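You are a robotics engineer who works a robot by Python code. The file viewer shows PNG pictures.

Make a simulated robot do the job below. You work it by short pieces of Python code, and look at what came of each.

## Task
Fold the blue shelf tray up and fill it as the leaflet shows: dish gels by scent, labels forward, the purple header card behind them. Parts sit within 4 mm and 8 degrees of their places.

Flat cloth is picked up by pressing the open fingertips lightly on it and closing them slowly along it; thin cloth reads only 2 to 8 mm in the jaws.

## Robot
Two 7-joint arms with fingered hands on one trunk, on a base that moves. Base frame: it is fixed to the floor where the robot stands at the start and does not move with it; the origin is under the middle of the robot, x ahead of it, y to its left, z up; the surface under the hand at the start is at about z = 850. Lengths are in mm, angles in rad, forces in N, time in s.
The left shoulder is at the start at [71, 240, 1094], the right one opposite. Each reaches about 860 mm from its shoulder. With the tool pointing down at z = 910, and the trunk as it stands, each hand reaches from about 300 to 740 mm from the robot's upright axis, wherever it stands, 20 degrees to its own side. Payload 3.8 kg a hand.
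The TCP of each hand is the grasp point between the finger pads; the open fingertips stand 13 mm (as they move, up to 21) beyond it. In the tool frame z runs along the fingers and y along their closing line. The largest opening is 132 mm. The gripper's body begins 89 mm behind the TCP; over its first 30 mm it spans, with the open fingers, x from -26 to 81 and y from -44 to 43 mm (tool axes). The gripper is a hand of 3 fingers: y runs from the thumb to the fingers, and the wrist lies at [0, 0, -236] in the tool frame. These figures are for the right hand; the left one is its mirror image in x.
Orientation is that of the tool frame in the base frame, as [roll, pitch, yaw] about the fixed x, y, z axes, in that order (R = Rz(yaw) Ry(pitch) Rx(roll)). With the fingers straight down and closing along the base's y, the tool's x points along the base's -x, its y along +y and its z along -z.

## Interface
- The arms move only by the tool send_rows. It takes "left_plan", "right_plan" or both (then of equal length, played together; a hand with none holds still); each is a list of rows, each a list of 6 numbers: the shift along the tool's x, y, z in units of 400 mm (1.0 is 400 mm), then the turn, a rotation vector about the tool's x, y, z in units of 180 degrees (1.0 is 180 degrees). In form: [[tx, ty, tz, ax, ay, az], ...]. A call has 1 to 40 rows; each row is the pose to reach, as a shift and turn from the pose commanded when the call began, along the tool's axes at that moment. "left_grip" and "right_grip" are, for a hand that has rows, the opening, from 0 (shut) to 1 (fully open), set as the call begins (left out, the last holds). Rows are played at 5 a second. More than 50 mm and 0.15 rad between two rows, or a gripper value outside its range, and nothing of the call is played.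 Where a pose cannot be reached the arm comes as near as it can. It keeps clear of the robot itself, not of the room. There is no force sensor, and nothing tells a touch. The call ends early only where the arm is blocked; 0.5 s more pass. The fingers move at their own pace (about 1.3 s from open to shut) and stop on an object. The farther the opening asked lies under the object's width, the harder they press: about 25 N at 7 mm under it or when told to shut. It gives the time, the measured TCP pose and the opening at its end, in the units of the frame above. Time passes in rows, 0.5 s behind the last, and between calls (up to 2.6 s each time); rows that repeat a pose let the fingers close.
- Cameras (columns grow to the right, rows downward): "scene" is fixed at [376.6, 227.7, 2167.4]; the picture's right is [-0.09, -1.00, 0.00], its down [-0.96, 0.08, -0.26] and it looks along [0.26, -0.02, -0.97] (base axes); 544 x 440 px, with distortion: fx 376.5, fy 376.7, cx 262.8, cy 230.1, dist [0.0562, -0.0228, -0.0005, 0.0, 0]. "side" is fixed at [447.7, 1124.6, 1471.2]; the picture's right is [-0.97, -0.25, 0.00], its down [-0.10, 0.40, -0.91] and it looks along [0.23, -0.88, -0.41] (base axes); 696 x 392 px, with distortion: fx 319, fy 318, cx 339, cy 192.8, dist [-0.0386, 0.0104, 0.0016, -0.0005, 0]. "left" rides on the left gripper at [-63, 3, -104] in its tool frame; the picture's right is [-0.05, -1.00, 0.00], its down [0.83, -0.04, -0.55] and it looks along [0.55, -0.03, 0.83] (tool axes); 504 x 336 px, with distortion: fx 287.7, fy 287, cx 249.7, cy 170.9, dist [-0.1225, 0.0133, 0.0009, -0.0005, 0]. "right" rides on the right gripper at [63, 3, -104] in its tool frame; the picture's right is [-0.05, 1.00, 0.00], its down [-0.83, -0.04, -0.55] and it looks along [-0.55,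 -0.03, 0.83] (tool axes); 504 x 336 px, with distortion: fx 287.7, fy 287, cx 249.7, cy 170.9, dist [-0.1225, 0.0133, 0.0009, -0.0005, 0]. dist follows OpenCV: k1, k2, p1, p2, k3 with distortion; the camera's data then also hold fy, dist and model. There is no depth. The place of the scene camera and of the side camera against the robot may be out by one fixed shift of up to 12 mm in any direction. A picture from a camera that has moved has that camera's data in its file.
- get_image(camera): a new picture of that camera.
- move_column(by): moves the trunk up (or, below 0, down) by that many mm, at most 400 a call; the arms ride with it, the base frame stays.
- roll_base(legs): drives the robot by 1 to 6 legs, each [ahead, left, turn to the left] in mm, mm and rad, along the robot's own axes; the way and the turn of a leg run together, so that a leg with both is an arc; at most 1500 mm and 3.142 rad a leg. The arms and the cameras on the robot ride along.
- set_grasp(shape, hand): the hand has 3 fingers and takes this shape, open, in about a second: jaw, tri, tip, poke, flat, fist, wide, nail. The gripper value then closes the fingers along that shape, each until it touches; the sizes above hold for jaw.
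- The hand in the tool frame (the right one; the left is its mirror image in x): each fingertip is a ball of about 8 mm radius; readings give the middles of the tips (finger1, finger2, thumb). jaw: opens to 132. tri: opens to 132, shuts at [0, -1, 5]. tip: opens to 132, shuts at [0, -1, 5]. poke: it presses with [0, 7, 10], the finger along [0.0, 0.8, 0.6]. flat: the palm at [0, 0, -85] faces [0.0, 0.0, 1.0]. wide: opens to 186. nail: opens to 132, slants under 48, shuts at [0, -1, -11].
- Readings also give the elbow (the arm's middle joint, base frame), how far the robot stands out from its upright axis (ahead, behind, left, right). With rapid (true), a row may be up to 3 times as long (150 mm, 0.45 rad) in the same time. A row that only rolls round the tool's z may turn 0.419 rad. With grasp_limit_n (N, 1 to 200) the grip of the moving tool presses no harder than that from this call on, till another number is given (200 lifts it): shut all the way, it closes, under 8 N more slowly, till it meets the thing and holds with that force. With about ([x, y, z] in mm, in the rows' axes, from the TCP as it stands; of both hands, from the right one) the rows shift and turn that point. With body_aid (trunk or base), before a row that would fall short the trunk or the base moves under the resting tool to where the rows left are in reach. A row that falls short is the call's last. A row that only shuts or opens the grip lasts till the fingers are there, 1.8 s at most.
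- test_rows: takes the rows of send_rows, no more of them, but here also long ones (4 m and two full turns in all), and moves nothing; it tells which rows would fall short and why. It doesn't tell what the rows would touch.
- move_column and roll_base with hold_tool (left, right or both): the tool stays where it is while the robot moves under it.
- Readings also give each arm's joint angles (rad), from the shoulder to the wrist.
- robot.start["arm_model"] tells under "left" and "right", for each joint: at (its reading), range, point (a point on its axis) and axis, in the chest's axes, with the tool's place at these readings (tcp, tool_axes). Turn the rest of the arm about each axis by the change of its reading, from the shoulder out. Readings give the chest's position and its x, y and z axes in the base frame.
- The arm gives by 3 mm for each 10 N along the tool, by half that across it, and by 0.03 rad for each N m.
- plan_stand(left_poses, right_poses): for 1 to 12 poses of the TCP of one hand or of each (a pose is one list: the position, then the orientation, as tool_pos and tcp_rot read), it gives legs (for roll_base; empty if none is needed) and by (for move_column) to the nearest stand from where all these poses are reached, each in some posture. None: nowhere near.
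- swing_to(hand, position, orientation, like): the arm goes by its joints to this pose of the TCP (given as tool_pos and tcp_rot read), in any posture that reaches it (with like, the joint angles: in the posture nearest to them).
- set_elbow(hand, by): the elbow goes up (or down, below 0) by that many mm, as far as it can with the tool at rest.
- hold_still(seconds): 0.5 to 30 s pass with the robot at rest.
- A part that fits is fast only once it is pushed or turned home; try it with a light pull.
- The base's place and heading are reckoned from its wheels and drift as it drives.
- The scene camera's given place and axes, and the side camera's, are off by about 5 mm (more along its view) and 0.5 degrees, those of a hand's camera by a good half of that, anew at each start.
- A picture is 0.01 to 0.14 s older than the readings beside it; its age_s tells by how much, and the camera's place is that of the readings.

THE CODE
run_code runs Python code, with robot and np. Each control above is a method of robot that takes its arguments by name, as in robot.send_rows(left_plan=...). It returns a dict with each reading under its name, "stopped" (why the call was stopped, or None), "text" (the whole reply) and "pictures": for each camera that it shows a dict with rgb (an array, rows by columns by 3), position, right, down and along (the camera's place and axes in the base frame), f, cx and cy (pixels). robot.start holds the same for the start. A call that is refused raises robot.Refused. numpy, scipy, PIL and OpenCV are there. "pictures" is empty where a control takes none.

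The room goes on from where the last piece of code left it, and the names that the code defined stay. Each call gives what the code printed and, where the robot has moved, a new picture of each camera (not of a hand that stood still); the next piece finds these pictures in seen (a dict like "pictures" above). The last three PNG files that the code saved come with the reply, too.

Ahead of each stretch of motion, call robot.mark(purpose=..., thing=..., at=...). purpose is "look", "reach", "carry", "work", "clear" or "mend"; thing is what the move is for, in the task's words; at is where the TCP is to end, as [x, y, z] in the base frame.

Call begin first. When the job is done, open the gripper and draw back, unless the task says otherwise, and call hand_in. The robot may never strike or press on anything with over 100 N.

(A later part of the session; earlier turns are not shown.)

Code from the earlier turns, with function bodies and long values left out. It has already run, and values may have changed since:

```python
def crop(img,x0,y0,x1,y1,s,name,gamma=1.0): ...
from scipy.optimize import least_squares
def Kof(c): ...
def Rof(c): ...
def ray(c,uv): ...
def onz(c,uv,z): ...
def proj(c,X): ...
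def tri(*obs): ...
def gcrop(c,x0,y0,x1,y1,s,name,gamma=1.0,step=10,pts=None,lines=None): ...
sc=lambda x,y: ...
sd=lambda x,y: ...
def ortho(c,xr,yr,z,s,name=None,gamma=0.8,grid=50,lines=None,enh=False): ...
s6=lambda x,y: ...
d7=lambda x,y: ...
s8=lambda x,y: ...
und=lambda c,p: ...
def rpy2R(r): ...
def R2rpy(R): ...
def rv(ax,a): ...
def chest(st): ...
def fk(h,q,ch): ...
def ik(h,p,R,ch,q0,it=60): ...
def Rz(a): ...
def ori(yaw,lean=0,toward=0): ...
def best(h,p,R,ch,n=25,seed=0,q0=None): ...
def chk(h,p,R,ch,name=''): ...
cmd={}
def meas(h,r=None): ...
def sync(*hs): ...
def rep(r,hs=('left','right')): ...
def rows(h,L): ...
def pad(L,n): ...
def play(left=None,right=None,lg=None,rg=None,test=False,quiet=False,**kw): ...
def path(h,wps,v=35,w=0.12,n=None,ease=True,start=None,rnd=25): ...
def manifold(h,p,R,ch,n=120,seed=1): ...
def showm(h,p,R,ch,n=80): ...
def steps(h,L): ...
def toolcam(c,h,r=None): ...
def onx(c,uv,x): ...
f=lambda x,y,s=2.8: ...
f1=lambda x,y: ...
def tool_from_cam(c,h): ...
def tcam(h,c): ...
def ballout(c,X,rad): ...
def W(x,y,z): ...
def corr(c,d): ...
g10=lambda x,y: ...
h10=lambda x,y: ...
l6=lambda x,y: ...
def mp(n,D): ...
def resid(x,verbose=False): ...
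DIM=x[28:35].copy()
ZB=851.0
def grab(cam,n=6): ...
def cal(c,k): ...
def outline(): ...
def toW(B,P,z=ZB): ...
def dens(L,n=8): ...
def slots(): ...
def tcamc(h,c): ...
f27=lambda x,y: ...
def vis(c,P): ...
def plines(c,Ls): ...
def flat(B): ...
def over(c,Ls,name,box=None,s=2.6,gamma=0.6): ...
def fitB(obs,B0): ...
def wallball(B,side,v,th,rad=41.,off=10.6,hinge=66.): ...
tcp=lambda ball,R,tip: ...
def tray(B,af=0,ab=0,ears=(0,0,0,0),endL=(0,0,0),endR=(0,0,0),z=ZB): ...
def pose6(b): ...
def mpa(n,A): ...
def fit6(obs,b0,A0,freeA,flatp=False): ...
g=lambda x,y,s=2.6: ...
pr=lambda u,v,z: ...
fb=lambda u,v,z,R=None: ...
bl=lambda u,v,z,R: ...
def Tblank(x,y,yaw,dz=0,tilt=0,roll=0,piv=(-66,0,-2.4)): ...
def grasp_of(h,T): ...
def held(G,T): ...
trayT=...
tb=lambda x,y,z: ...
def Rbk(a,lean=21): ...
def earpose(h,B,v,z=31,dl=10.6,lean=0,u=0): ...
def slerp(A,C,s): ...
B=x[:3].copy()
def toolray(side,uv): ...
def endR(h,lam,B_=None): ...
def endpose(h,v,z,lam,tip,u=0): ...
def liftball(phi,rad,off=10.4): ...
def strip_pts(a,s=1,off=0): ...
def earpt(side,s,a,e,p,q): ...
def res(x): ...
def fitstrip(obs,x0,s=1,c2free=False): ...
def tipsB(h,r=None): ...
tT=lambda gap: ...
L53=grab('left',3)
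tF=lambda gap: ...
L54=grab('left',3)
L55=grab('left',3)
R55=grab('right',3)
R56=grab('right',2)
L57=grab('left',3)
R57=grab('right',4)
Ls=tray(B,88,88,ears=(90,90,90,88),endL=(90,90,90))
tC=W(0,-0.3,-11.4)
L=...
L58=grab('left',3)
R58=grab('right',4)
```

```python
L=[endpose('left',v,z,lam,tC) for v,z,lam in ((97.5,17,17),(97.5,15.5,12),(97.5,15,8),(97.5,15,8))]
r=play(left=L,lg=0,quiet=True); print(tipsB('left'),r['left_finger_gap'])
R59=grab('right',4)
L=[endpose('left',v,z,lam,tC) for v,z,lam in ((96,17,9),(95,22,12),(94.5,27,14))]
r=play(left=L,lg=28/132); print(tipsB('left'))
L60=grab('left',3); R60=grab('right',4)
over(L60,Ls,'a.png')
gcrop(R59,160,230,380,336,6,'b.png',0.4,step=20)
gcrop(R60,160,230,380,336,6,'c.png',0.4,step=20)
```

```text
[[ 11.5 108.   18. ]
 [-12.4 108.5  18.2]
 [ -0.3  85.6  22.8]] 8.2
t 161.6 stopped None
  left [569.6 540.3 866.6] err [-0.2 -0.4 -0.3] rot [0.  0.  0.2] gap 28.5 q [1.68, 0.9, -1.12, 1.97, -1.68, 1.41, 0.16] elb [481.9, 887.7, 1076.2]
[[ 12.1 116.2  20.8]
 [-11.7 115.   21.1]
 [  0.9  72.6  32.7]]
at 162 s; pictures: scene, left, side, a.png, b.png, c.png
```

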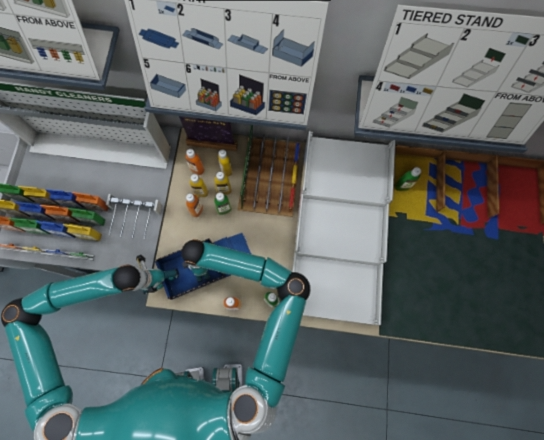

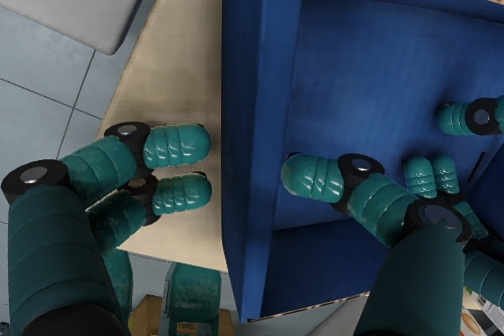

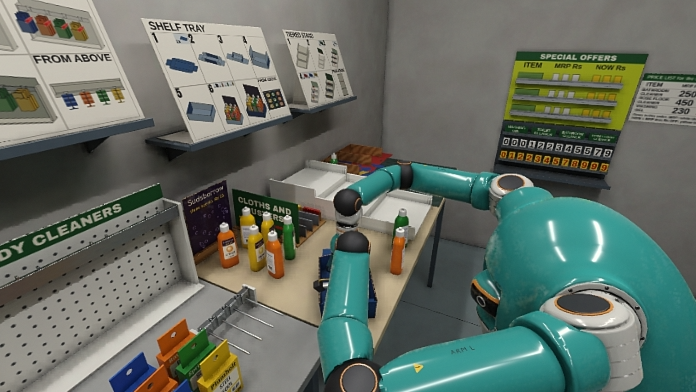

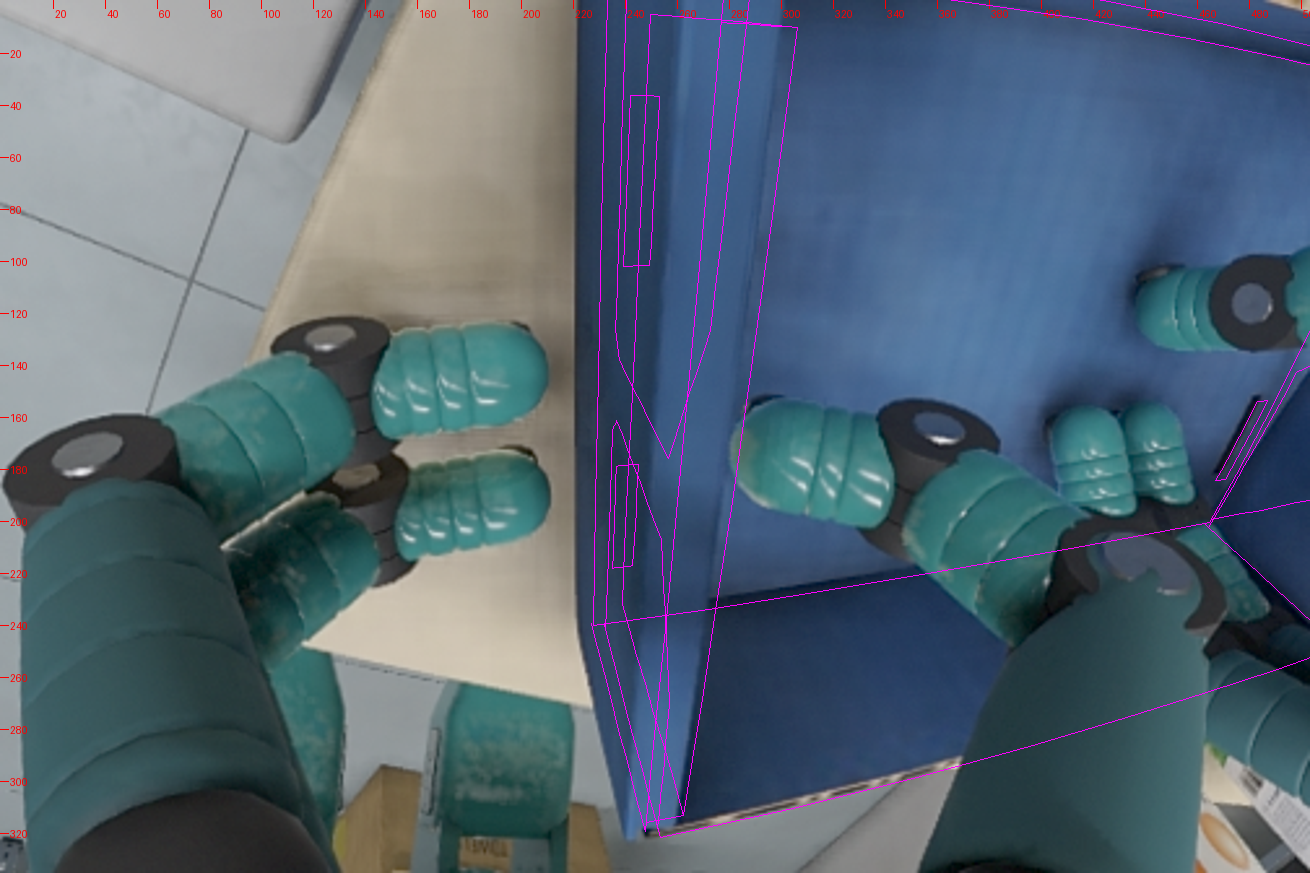

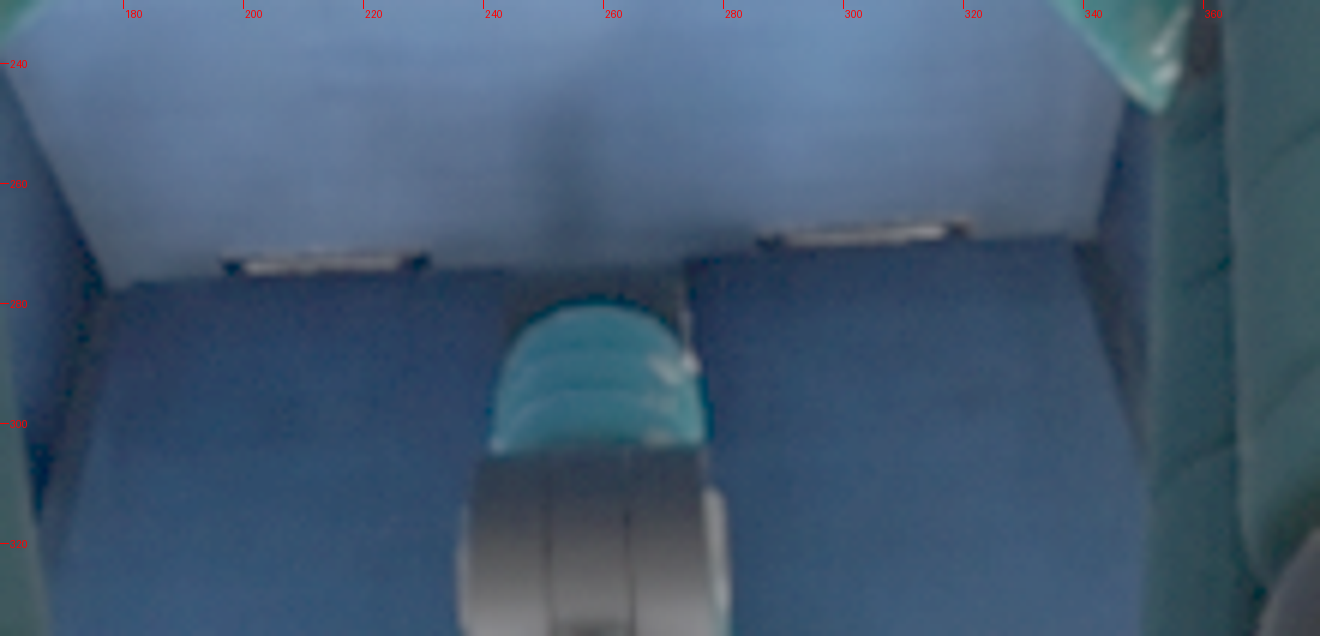

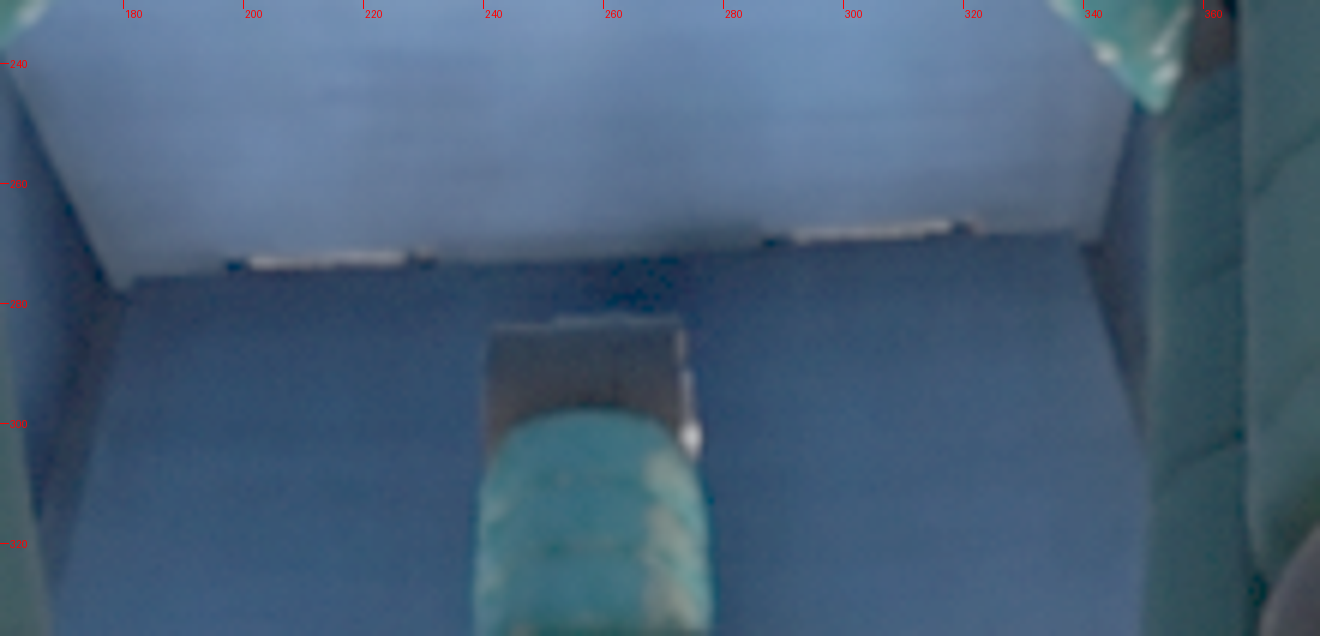

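```python
gcrop(L54,360,0,480,180,7,'a.png',0.45,step=10,lines=plines(L54,tray(B,85,81,ears=(92,85,92,85))))
gcrop(L53,400,0,504,230,6,'b.png',0.45,step=10,lines=plines(L53,tray(B,88,87,ears=(92,85,92,85))))
gcrop(R60,0,0,504,60,3,'c.png',0.45,step=20,lines=plines(R60,tray(B,88,87,ears=(92,85,92,85))))
```

```text
at 162 s; pictures: a.png, b.png, c.png
```

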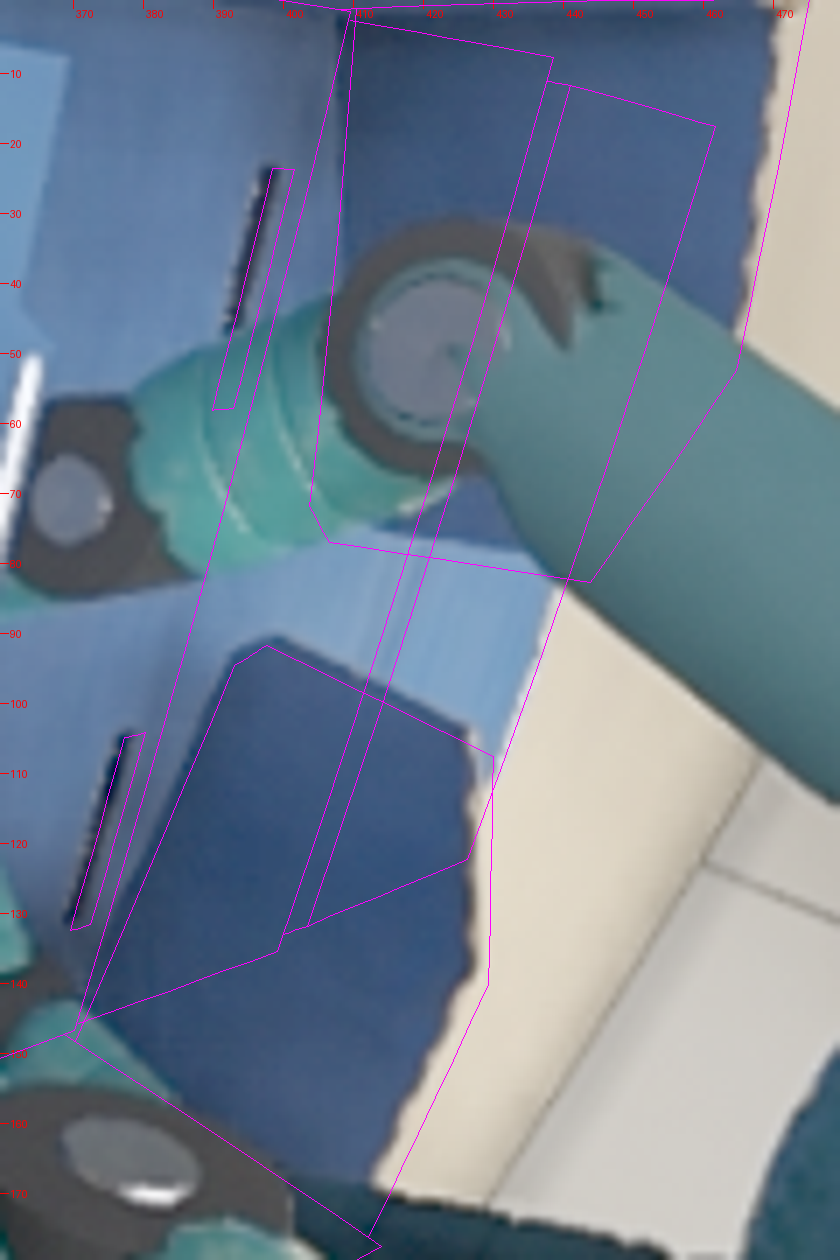

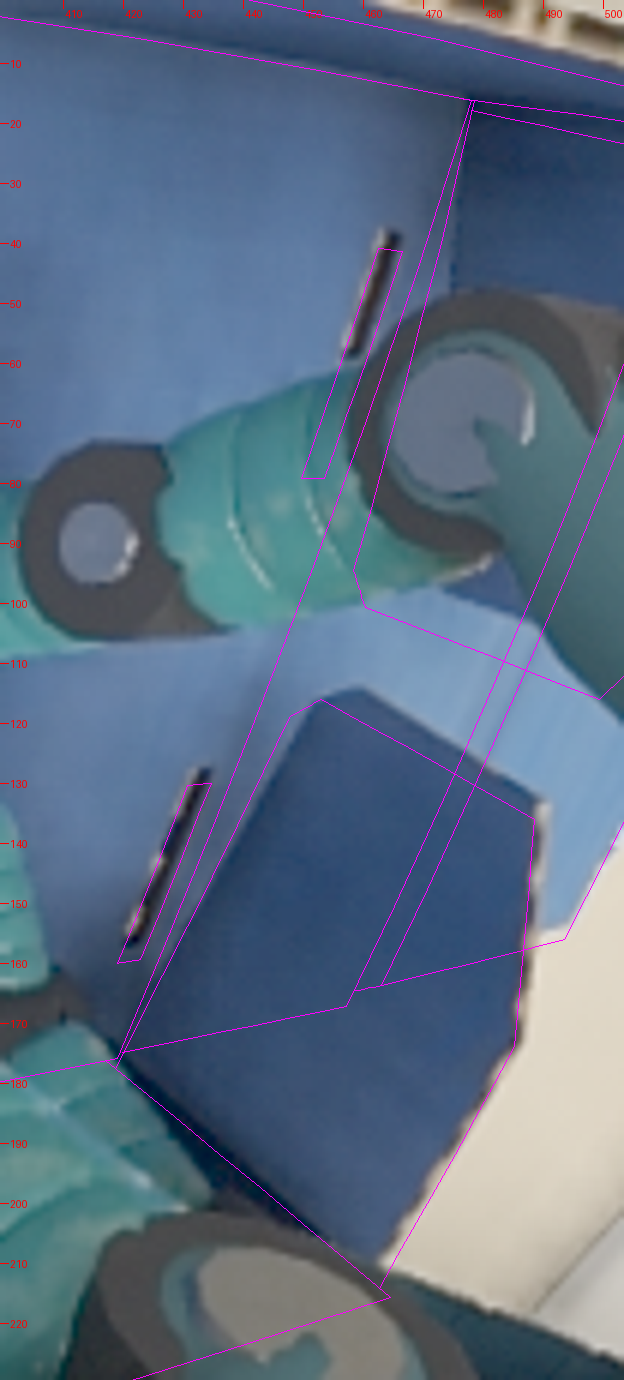

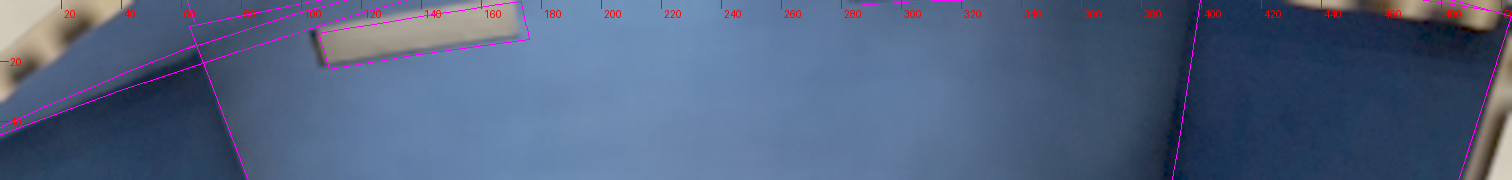

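```python
LL=[endpose('left',97,27,14,tC)]*3+[endpose('left',97,25.5,14,tC)]
p0,R0=cmd['right']
L0=[(toW(B,(0,-29,17)),R0)]
LR=L0+path('right',[earpose('right',B,34,z=76),earpose('right',B,125,z=76),earpose('right',B,125,z=29)],v=27,start=L0[-1],rnd=12)
for q,Rq in LR: print((q-W(B[0],B[1],ZB))@Rz(B[2]),end=' ')
print(steps('right',LR))
robot.mark(purpose='mend',thing='right ears of the blue shelf tray',at=[float(x) for x in earpose('right',B,56,z=29)[0]])
r=play(left=LL,right=LR,lg=0,rg=54/186)
R61=grab('right',3); L61=grab('left',3)
over(R61,tray(B,88,87,ears=(90,78,90,72),endL=(90,90,90)),'a.png')
```

```text
[ -0. -29.  17.] [  0.2 -30.8  26.6] [  0.5 -34.3  45.9] [  1.  -39.5  69.2] [  1.1 -58.3  76. ] [  1.1 -82.8  76. ] [   1.1 -107.3   76. ] [   1.1 -128.2   72.4] [   1.1 -130.9   50.6] [   1.1 -130.9   34.9] [   1.1 -130.9   29. ] (np.float64(24.50495049504951), 0.09440914989807427)
t 164.2 stopped None
  left [570.8 542.2 867.2] err [ 1.8 -0.9  1.8] rot [0.5 0.3 0.1] gap 6.3 q [1.68, 0.9, -1.12, 1.97, -1.68, 1.42, 0.16] elb [479.6, 885.0, 1074.1]
  right [639.7 328.5 880.2] err [ 1.  -0.2  0.2] rot [ 0.3 -0.2  0. ] gap 53.4 q [1.73, 1.08, -1.16, 1.72, 1.58, -1.59, -2.61] elb [459.3, 90.1, 1107.0]
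at 164 s; pictures: scene, right, left, side, a.png
```

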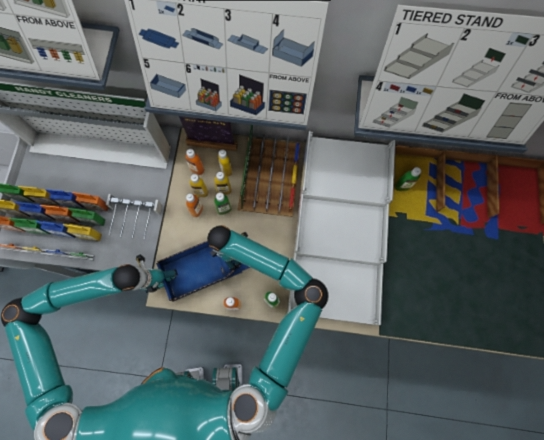

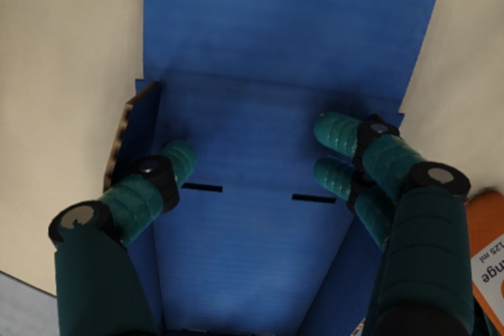

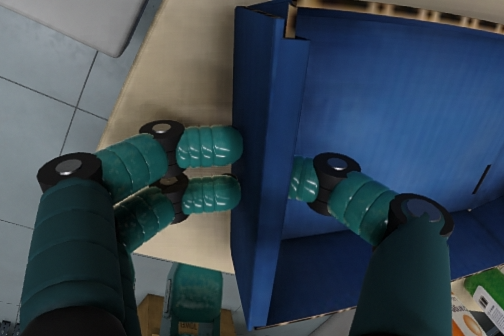

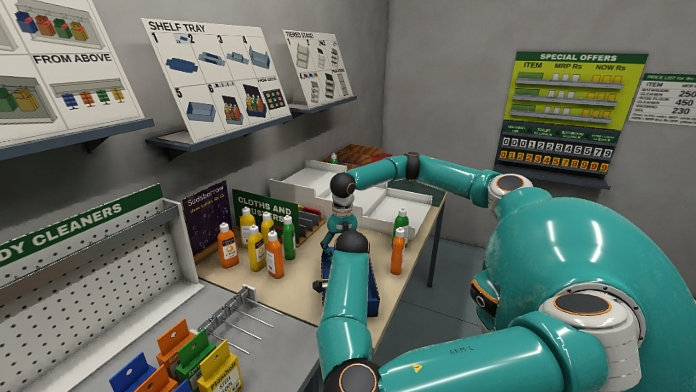

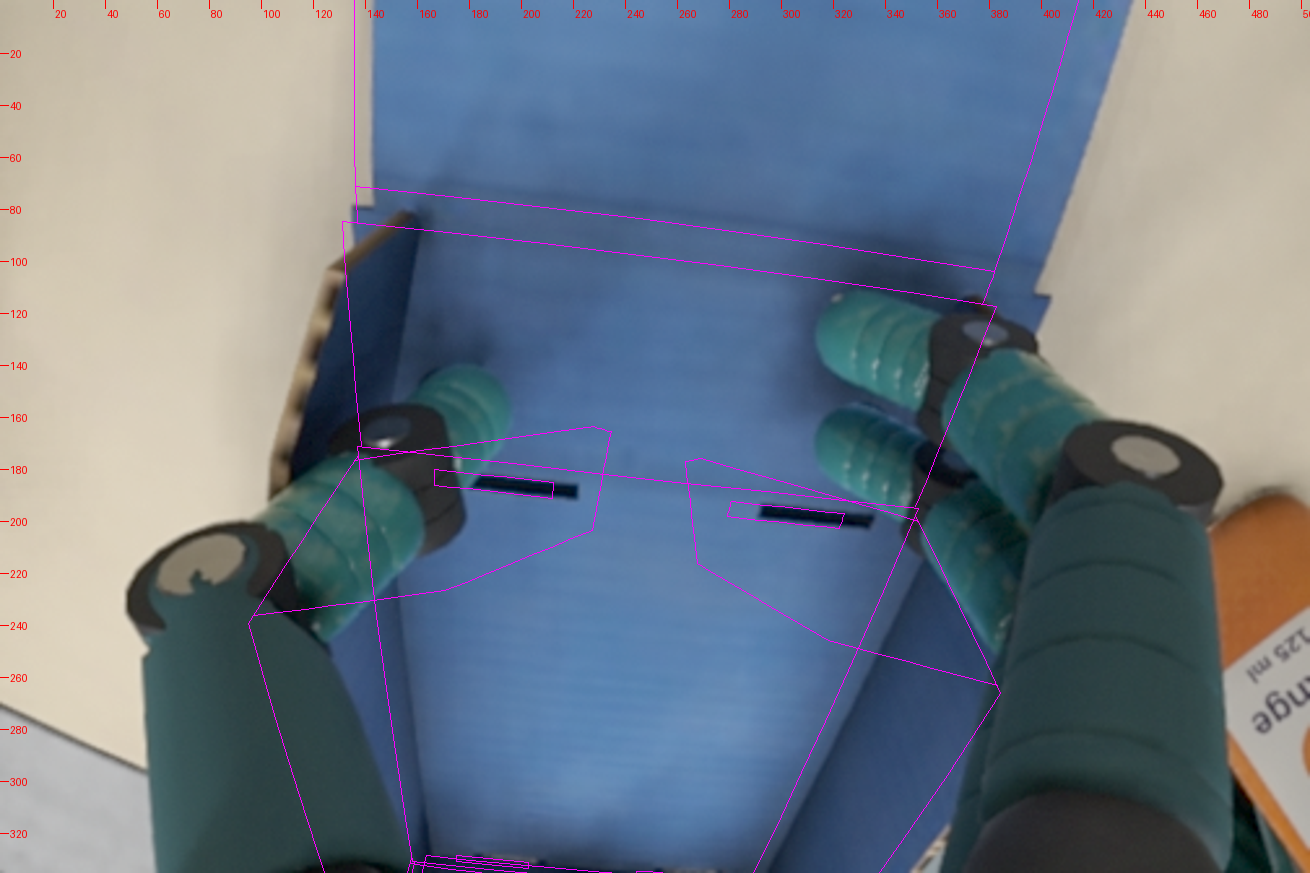

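```python
def mpb(n): return np.array(n,float)
def fitT(obs,b0,flat=False):
    def res(x):
        C,R=pose6(x)
        e=np.concatenate([proj(c,C+R@(mp(n,DIM) if isinstance(n,str) else np.array(n,float)))-np.array(uv) for c,o in obs for n,uv in o.items()])
        return np.r_[e,(x[3:6]-[ZB,0,0])*(30 if flat else 0.01)]
    s=least_squares(res,b0); print('fit',np.round(s.x,1).tolist(),'res',np.round(s.fun[:-3],1).tolist()); return s.x
x=fitT([(R61,{'sBRi':g(577,492),'sFRi':g(760,511),'sFRo':g(873,521),(66,-152.5,0):g(352,206),(-66,-152.5,0):g(1051,296)}),(L61,{'sBRo':(489,165),'sBRi':(474,193)})],[*B,ZB,0,0])
C,R=pose6(x); Ls=trayT((C,R),88,87,ears=(90,15,90,15),endL=(90,90,90))
S61=grab('scene',3); D61=grab('side',3)
over(L61,Ls,'a.png'); over(R61,Ls,'b.png'); over(D61,Ls,'c.png',box=(290,200,420,340),s=7)
```

```text
fit [563.2, 446.7, 23.1, 862.3, 8.8, -14.7] res [33.6, 15.5, 24.0, 1.5, 16.5, -6.5, 37.8, 29.6, -10.9, -7.6, 26.2, -57.1, 16.3, -53.6]
at 164 s; pictures: a.png, b.png, c.png
```

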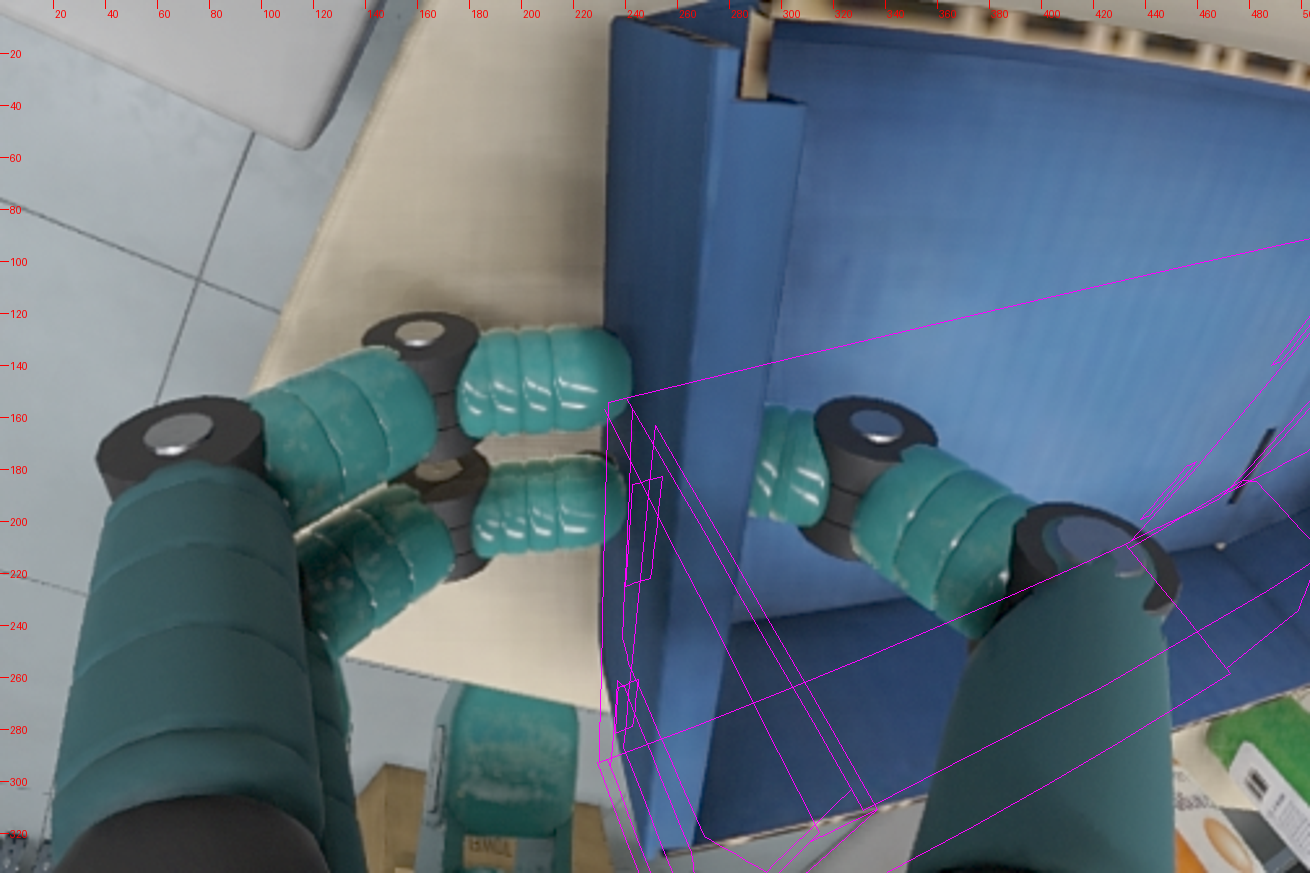

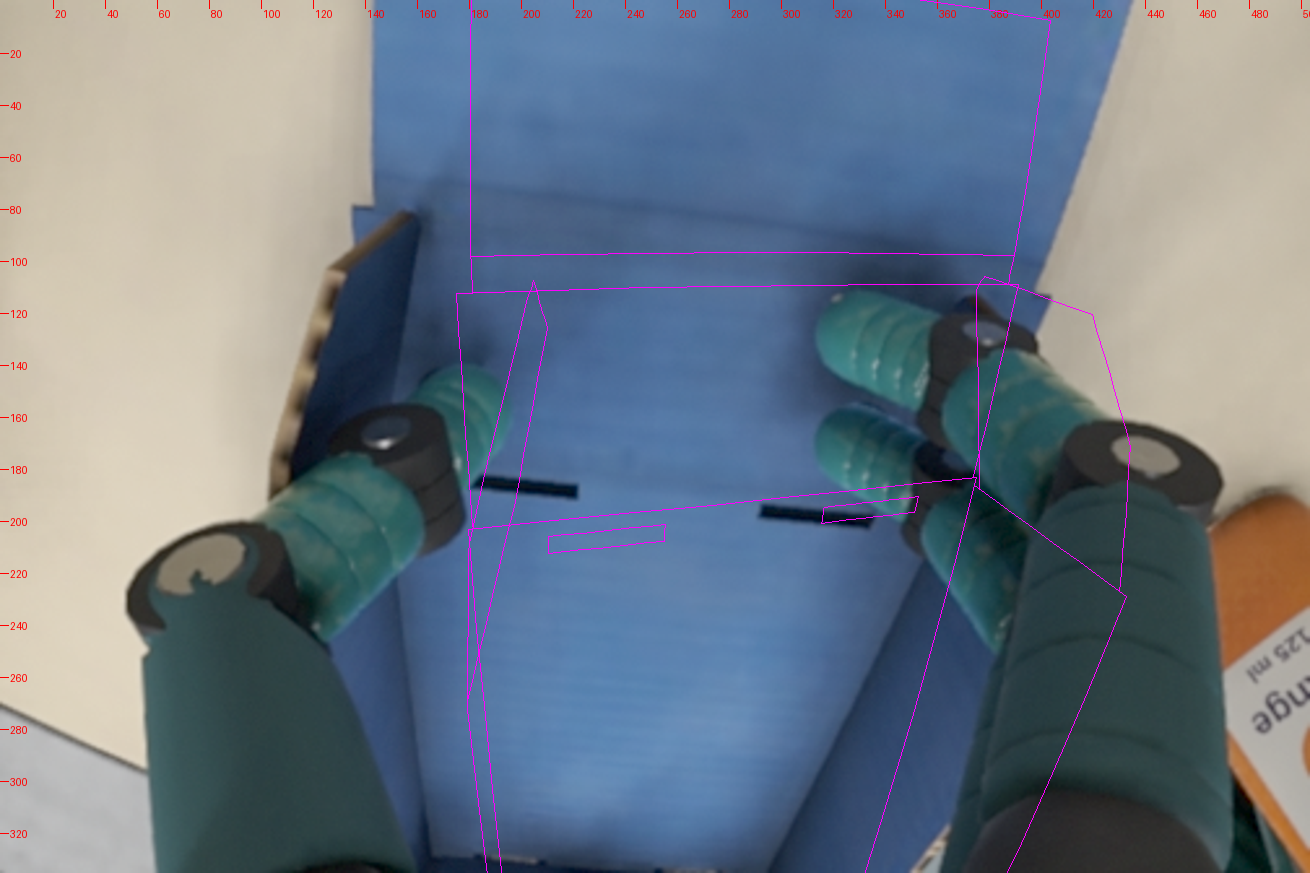

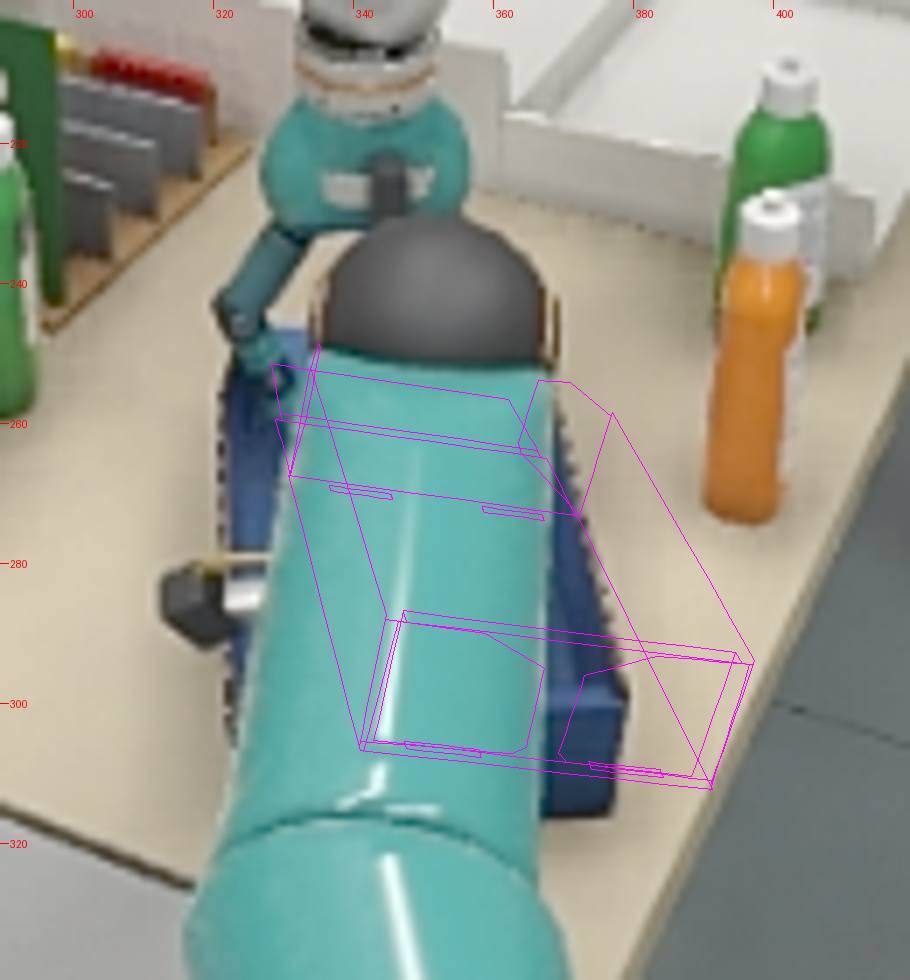

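```python
x=fitT([(R61,{'sBRi':g(577,492),'sFRi':g(760,511),'sFRo':g(873,521),(66,-152.5,0):g(352,206),(-66,-152.5,0):g(1051,296),'sBLo':g(476,857),'sBLi':g(546,862)}),(L61,{'sFRi':g(1272,430),'sFRo':g(1233,502),(-66,-97,0):g(1220,546),(-67,95.6,52.4):g(664,853)})],[*B,ZB,0,0])
C,R=pose6(x); Ls=trayT((C,R),89,89,ears=(90,15,90,15),endL=(89,90,90))
over(L61,Ls,'a.png'); over(R61,Ls,'b.png')
print(r['text'])
```

```text
fit [592.6, 447.6, 18.2, 853.4, -1.4, 0.1] res [0.3, 0.5, -0.5, 0.3, 0.4, 0.9, 0.1, 0.1, -0.7, -0.2, -0.3, -0.4, 0.6, 0.2, 0.6, -0.7, -0.5, 1.2, -0.8, 0.4, 1.4, -0.9]
time_s: 164.2
left_tool_pos: [570.8, 542.2, 867.2]
left_tcp_rot: [-2.907, -0.002, -2.83]
left_finger_gap: 6.3
left_shape: nail
left_fingertips: [[-12.6, 8.8, -10.9], [12.0, 8.7, -11.6], [-0.2, -13.8, -11.5]]
left_joint angles: [1.684, 0.899, -1.121, 1.967, -1.681, 1.415, 0.164]
left_elbow: [479.6, 885.0, 1074.1]
right_tool_pos: [639.7, 328.5, 880.2]
right_tcp_rot: [-3.136, 0.002, -1.076]
right_finger_gap: 53.4
right_shape: wide
right_fingertips: [[11.1, 35.1, 5.2], [-11.4, 35.6, 5.9], [-0.5, -36.0, 4.0]]
right_joint angles: [1.728, 1.08, -1.157, 1.716, 1.58, -1.593, -2.611]
right_elbow: [459.3, 90.1, 1107.0]
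left joints allow a turn about the tool's z of: [3.142, -2.793]
right joints allow a turn about the tool's z of: [5.585, -0.349]
trunk travel left (down, up): [-400.0, 81.0]
robot x, y, heading: [111.7, 508.4, -0.0]
stands out: [595.0, 280.0, 438.0, 485.0]
chest position: [144.7, 508.2, 1101.8]
chest axes: [[0.9153, 0.0024, -0.4029], [-0.0027, 1.0, 0.0], [0.4029, 0.0011, 0.9153]]
at 164 s; pictures: a.png, b.png
```

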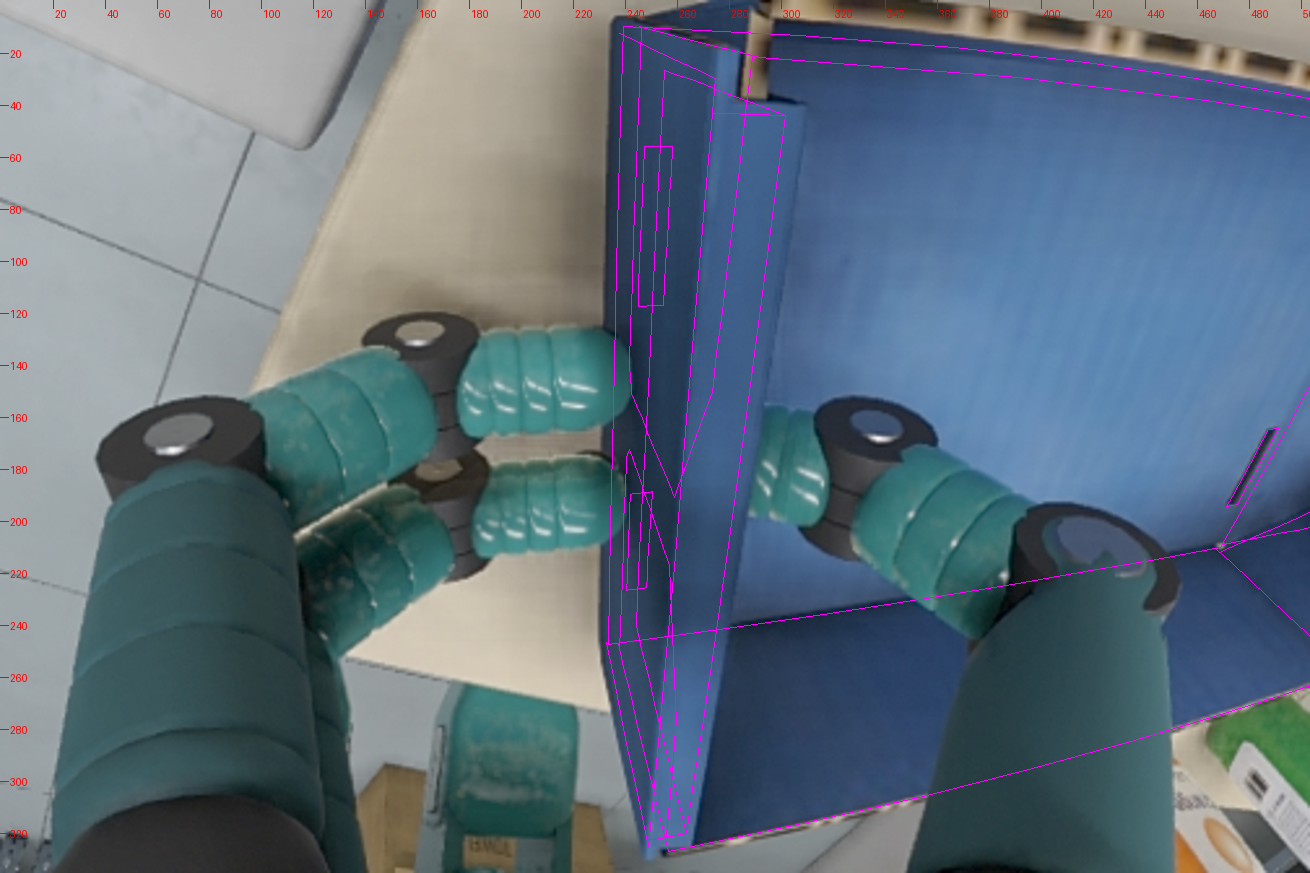

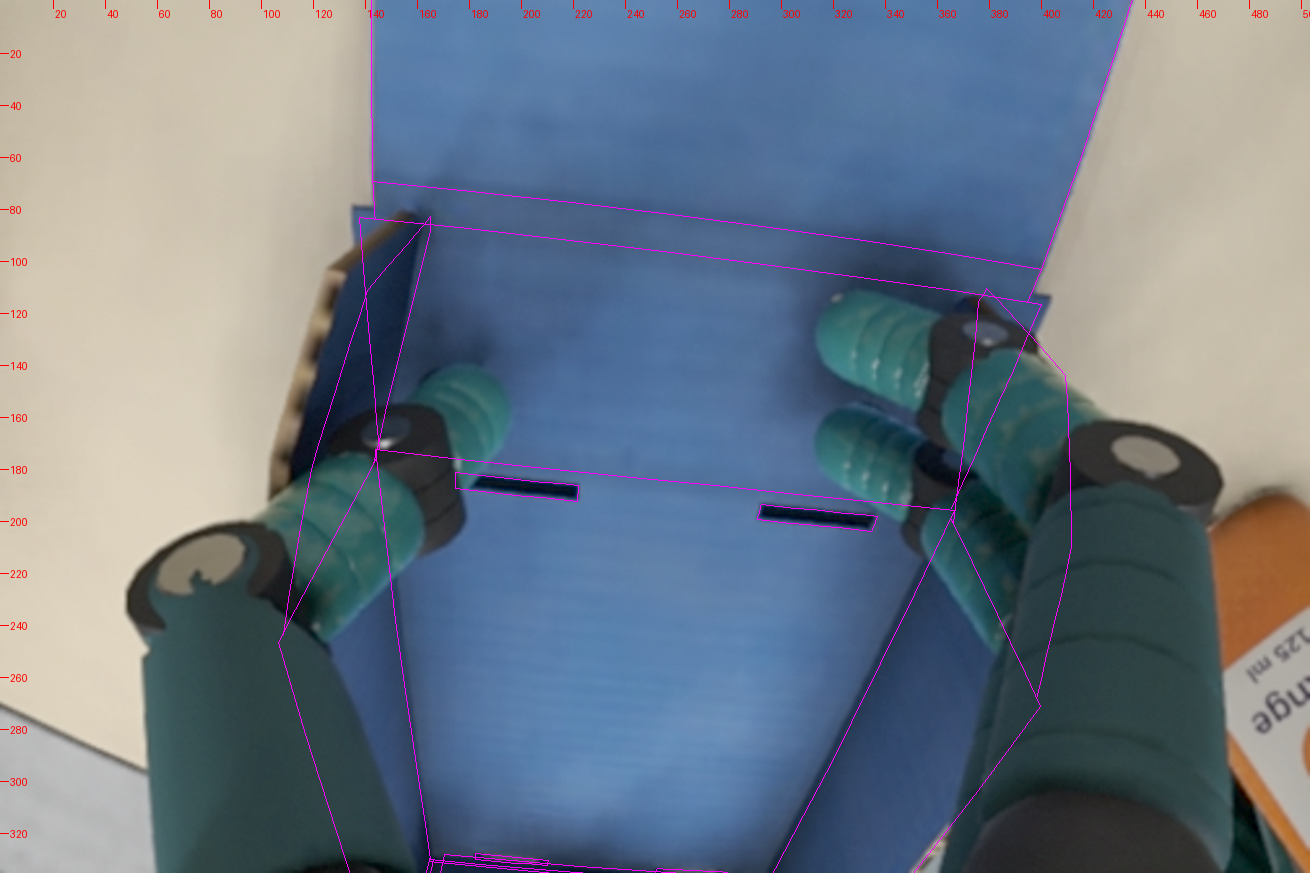

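```python
Bold=B.copy(); pc=cmd['left'][0]+cmd['left'][1]@tC
B=np.array([592.6,447.6,18.2])
def Lroll(lam,dp=W(0,0,0)):
    R=endR('left',lam,Bold); return pc+dp-R@tC,R
LL=[Lroll(l) for l in (11,7,3,1,1)]
LR=[earpose('right',B,v,z=z) for v,z in ((126,30),(134,30),(148,30),(162,29),(171,28),(173,28))]
r=play(left=LL,right=LR,lg=0,rg=36/186)
R62=grab('right',3); L62=grab('left',3)
Ls=tray(B,89,88,ears=(90,50,90,50),endL=(89,90,90))
over(R62,Ls,'a.png'); over(L62,Ls,'b.png')
```

```text
t 166.5 stopped None
  left [567.6 544.  866.9] err [-0.7 -1.5  1.8] rot [-0.  -0.1 -0.1] gap 5.6 q [1.79, 0.77, -1.2, 1.84, -1.62, 1.6, 0.18] elb [499.0, 837.7, 1087.5]
  right [649.8 278.6 879.4] err [0.3 0.6 0.4] rot [ 0.2 -0.1  0. ] gap 36.5 q [1.68, 1.17, -1.13, 1.68, 1.59, -1.58, -2.75] elb [442.0, 63.8, 1111.9]
at 167 s; pictures: scene, right, left, side, a.png, b.png
```

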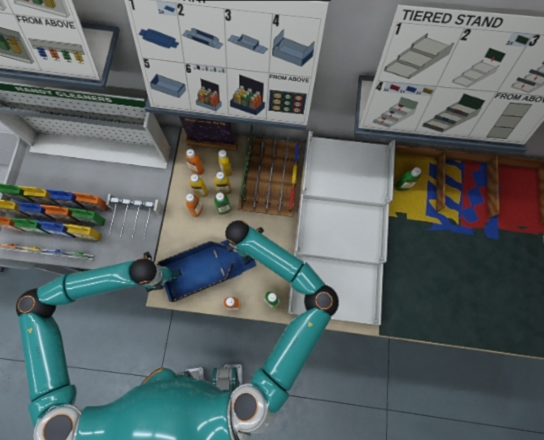

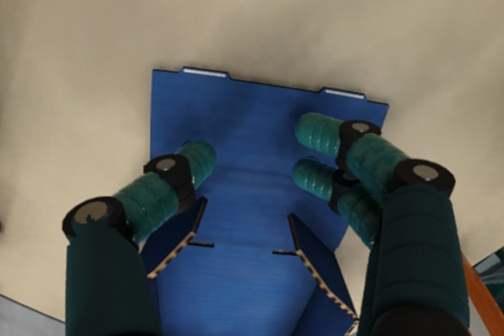

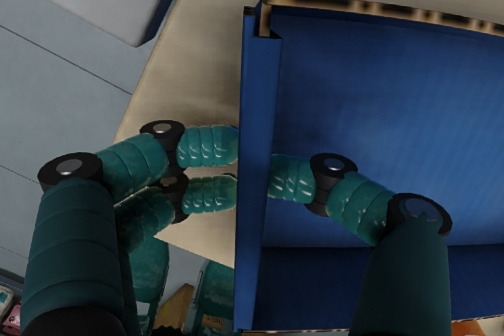

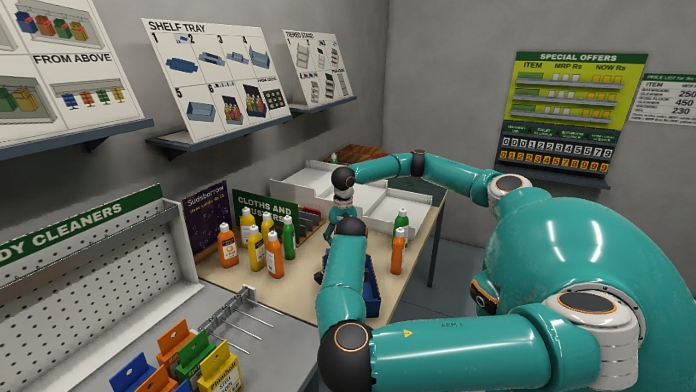

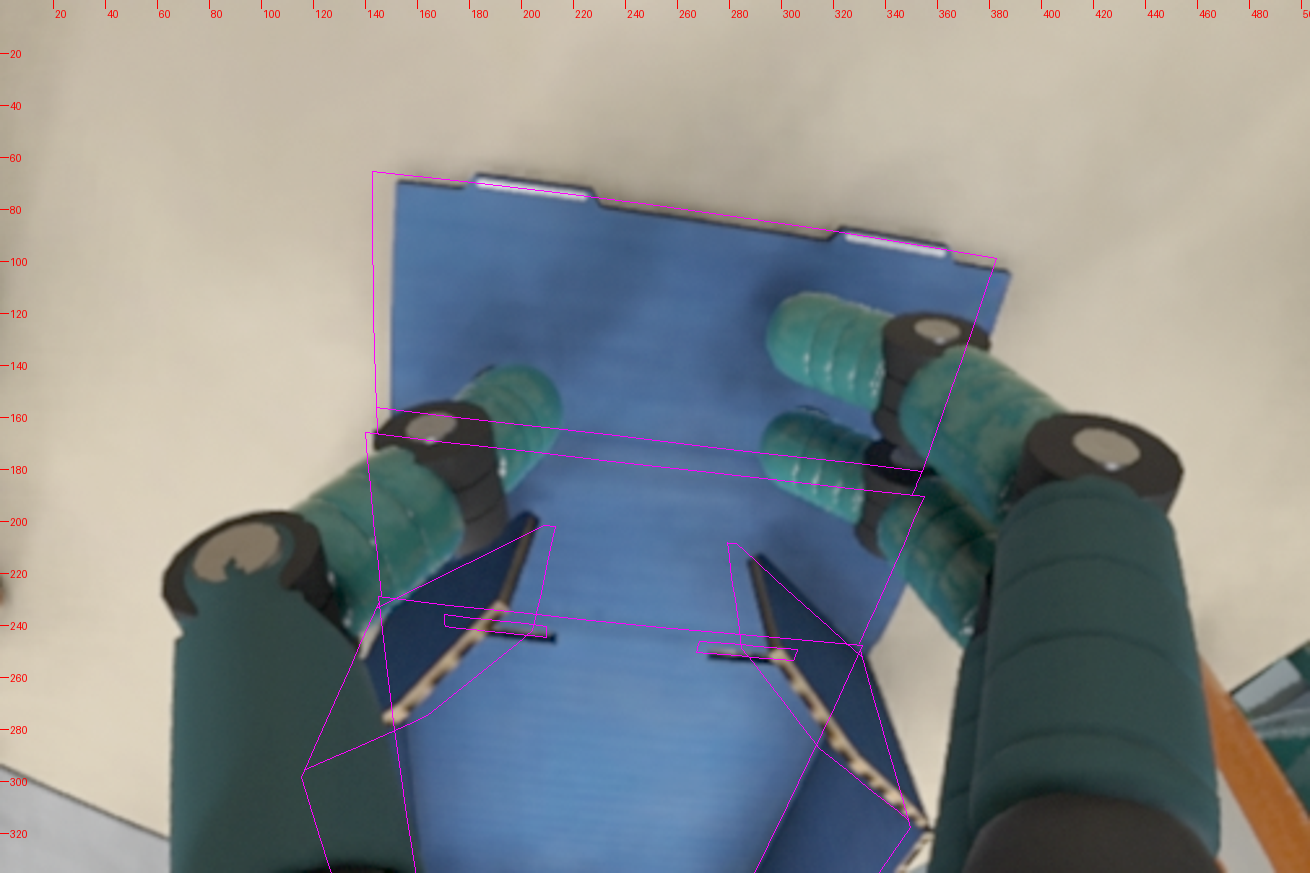

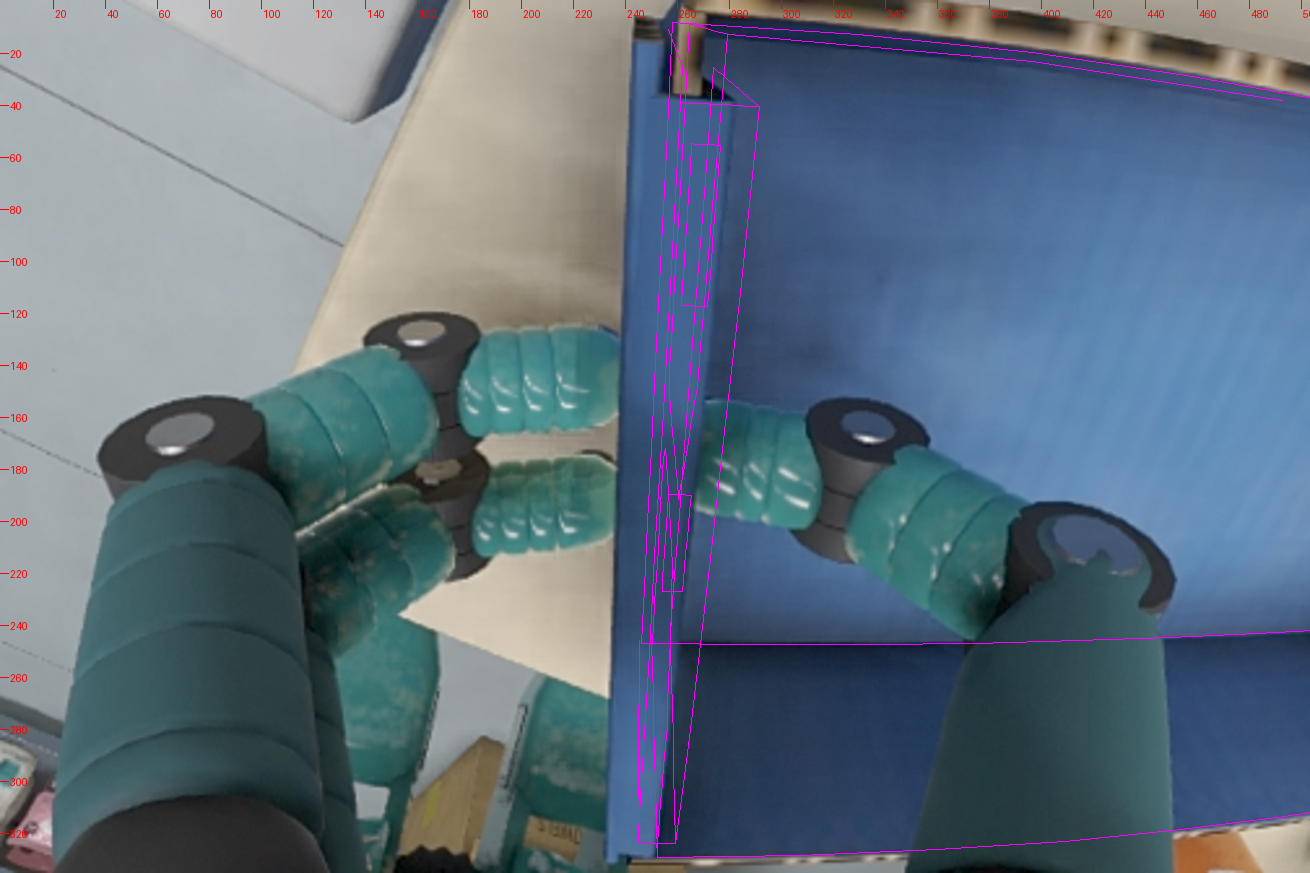

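```python
x=fitT([(R62,{'sBRi':g(556,637),'sFRi':g(708,655),(60,-209.2,0):g(397,182),(-60,-209.2,0):g(1010,273)})],[*B,ZB,0,0],flat=True)
B=x[:3].copy()
robot.mark(purpose='mend',thing='right ears of the blue shelf tray',at=[float(x) for x in earpose('right',B,56,z=29)[0]])
LR=[earpose('right',B,v,z=z,dl=d) for v,z,d in ((170,27,10),(162,26,9),(150,25,8),(139,26,8),(131,27,8))]
r=play(right=LR,rg=74/186,quiet=True)
LR=[earpose('right',B,v,z=z,dl=d) for v,z,d in zip((128,124,118,110,101,92,83,75,68,62,58,56),(29,31,32,33,33,32,31,30,29,29,29,29),[9,10]+[10.6]*10)]
r=play(right=LR,rg=54/186); print(r['right_fingertips'])
R63=grab('right',3); L63=grab('left',3)
Ls=tray(B,87,87,ears=(90,162,90,162),endL=(89,90,90))
over(R63,Ls,'a.png'); over(L63,Ls,'b.png')
```

```text
fit [589.8, 448.9, 17.6, 851.0, 0.0, -0.0] res [0.6, 0.1, -0.3, -0.9, -0.7, -0.1, 0.5, 0.7]
t 170.6 stopped None
  right [611.2 388.  881. ] err [ 1.6 -2.3  1. ] rot [ 0.2 -0.3  0. ] gap 52.1 q [1.76, 0.97, -1.16, 1.79, 1.57, -1.61, -2.42] elb [480.4, 120.6, 1106.9]
[[12.5, 33.5, 5.7], [-11.8, 33.3, 5.4], [0.5, -33.6, 3.9]]
at 171 s; pictures: scene, right, side, a.png, b.png
```

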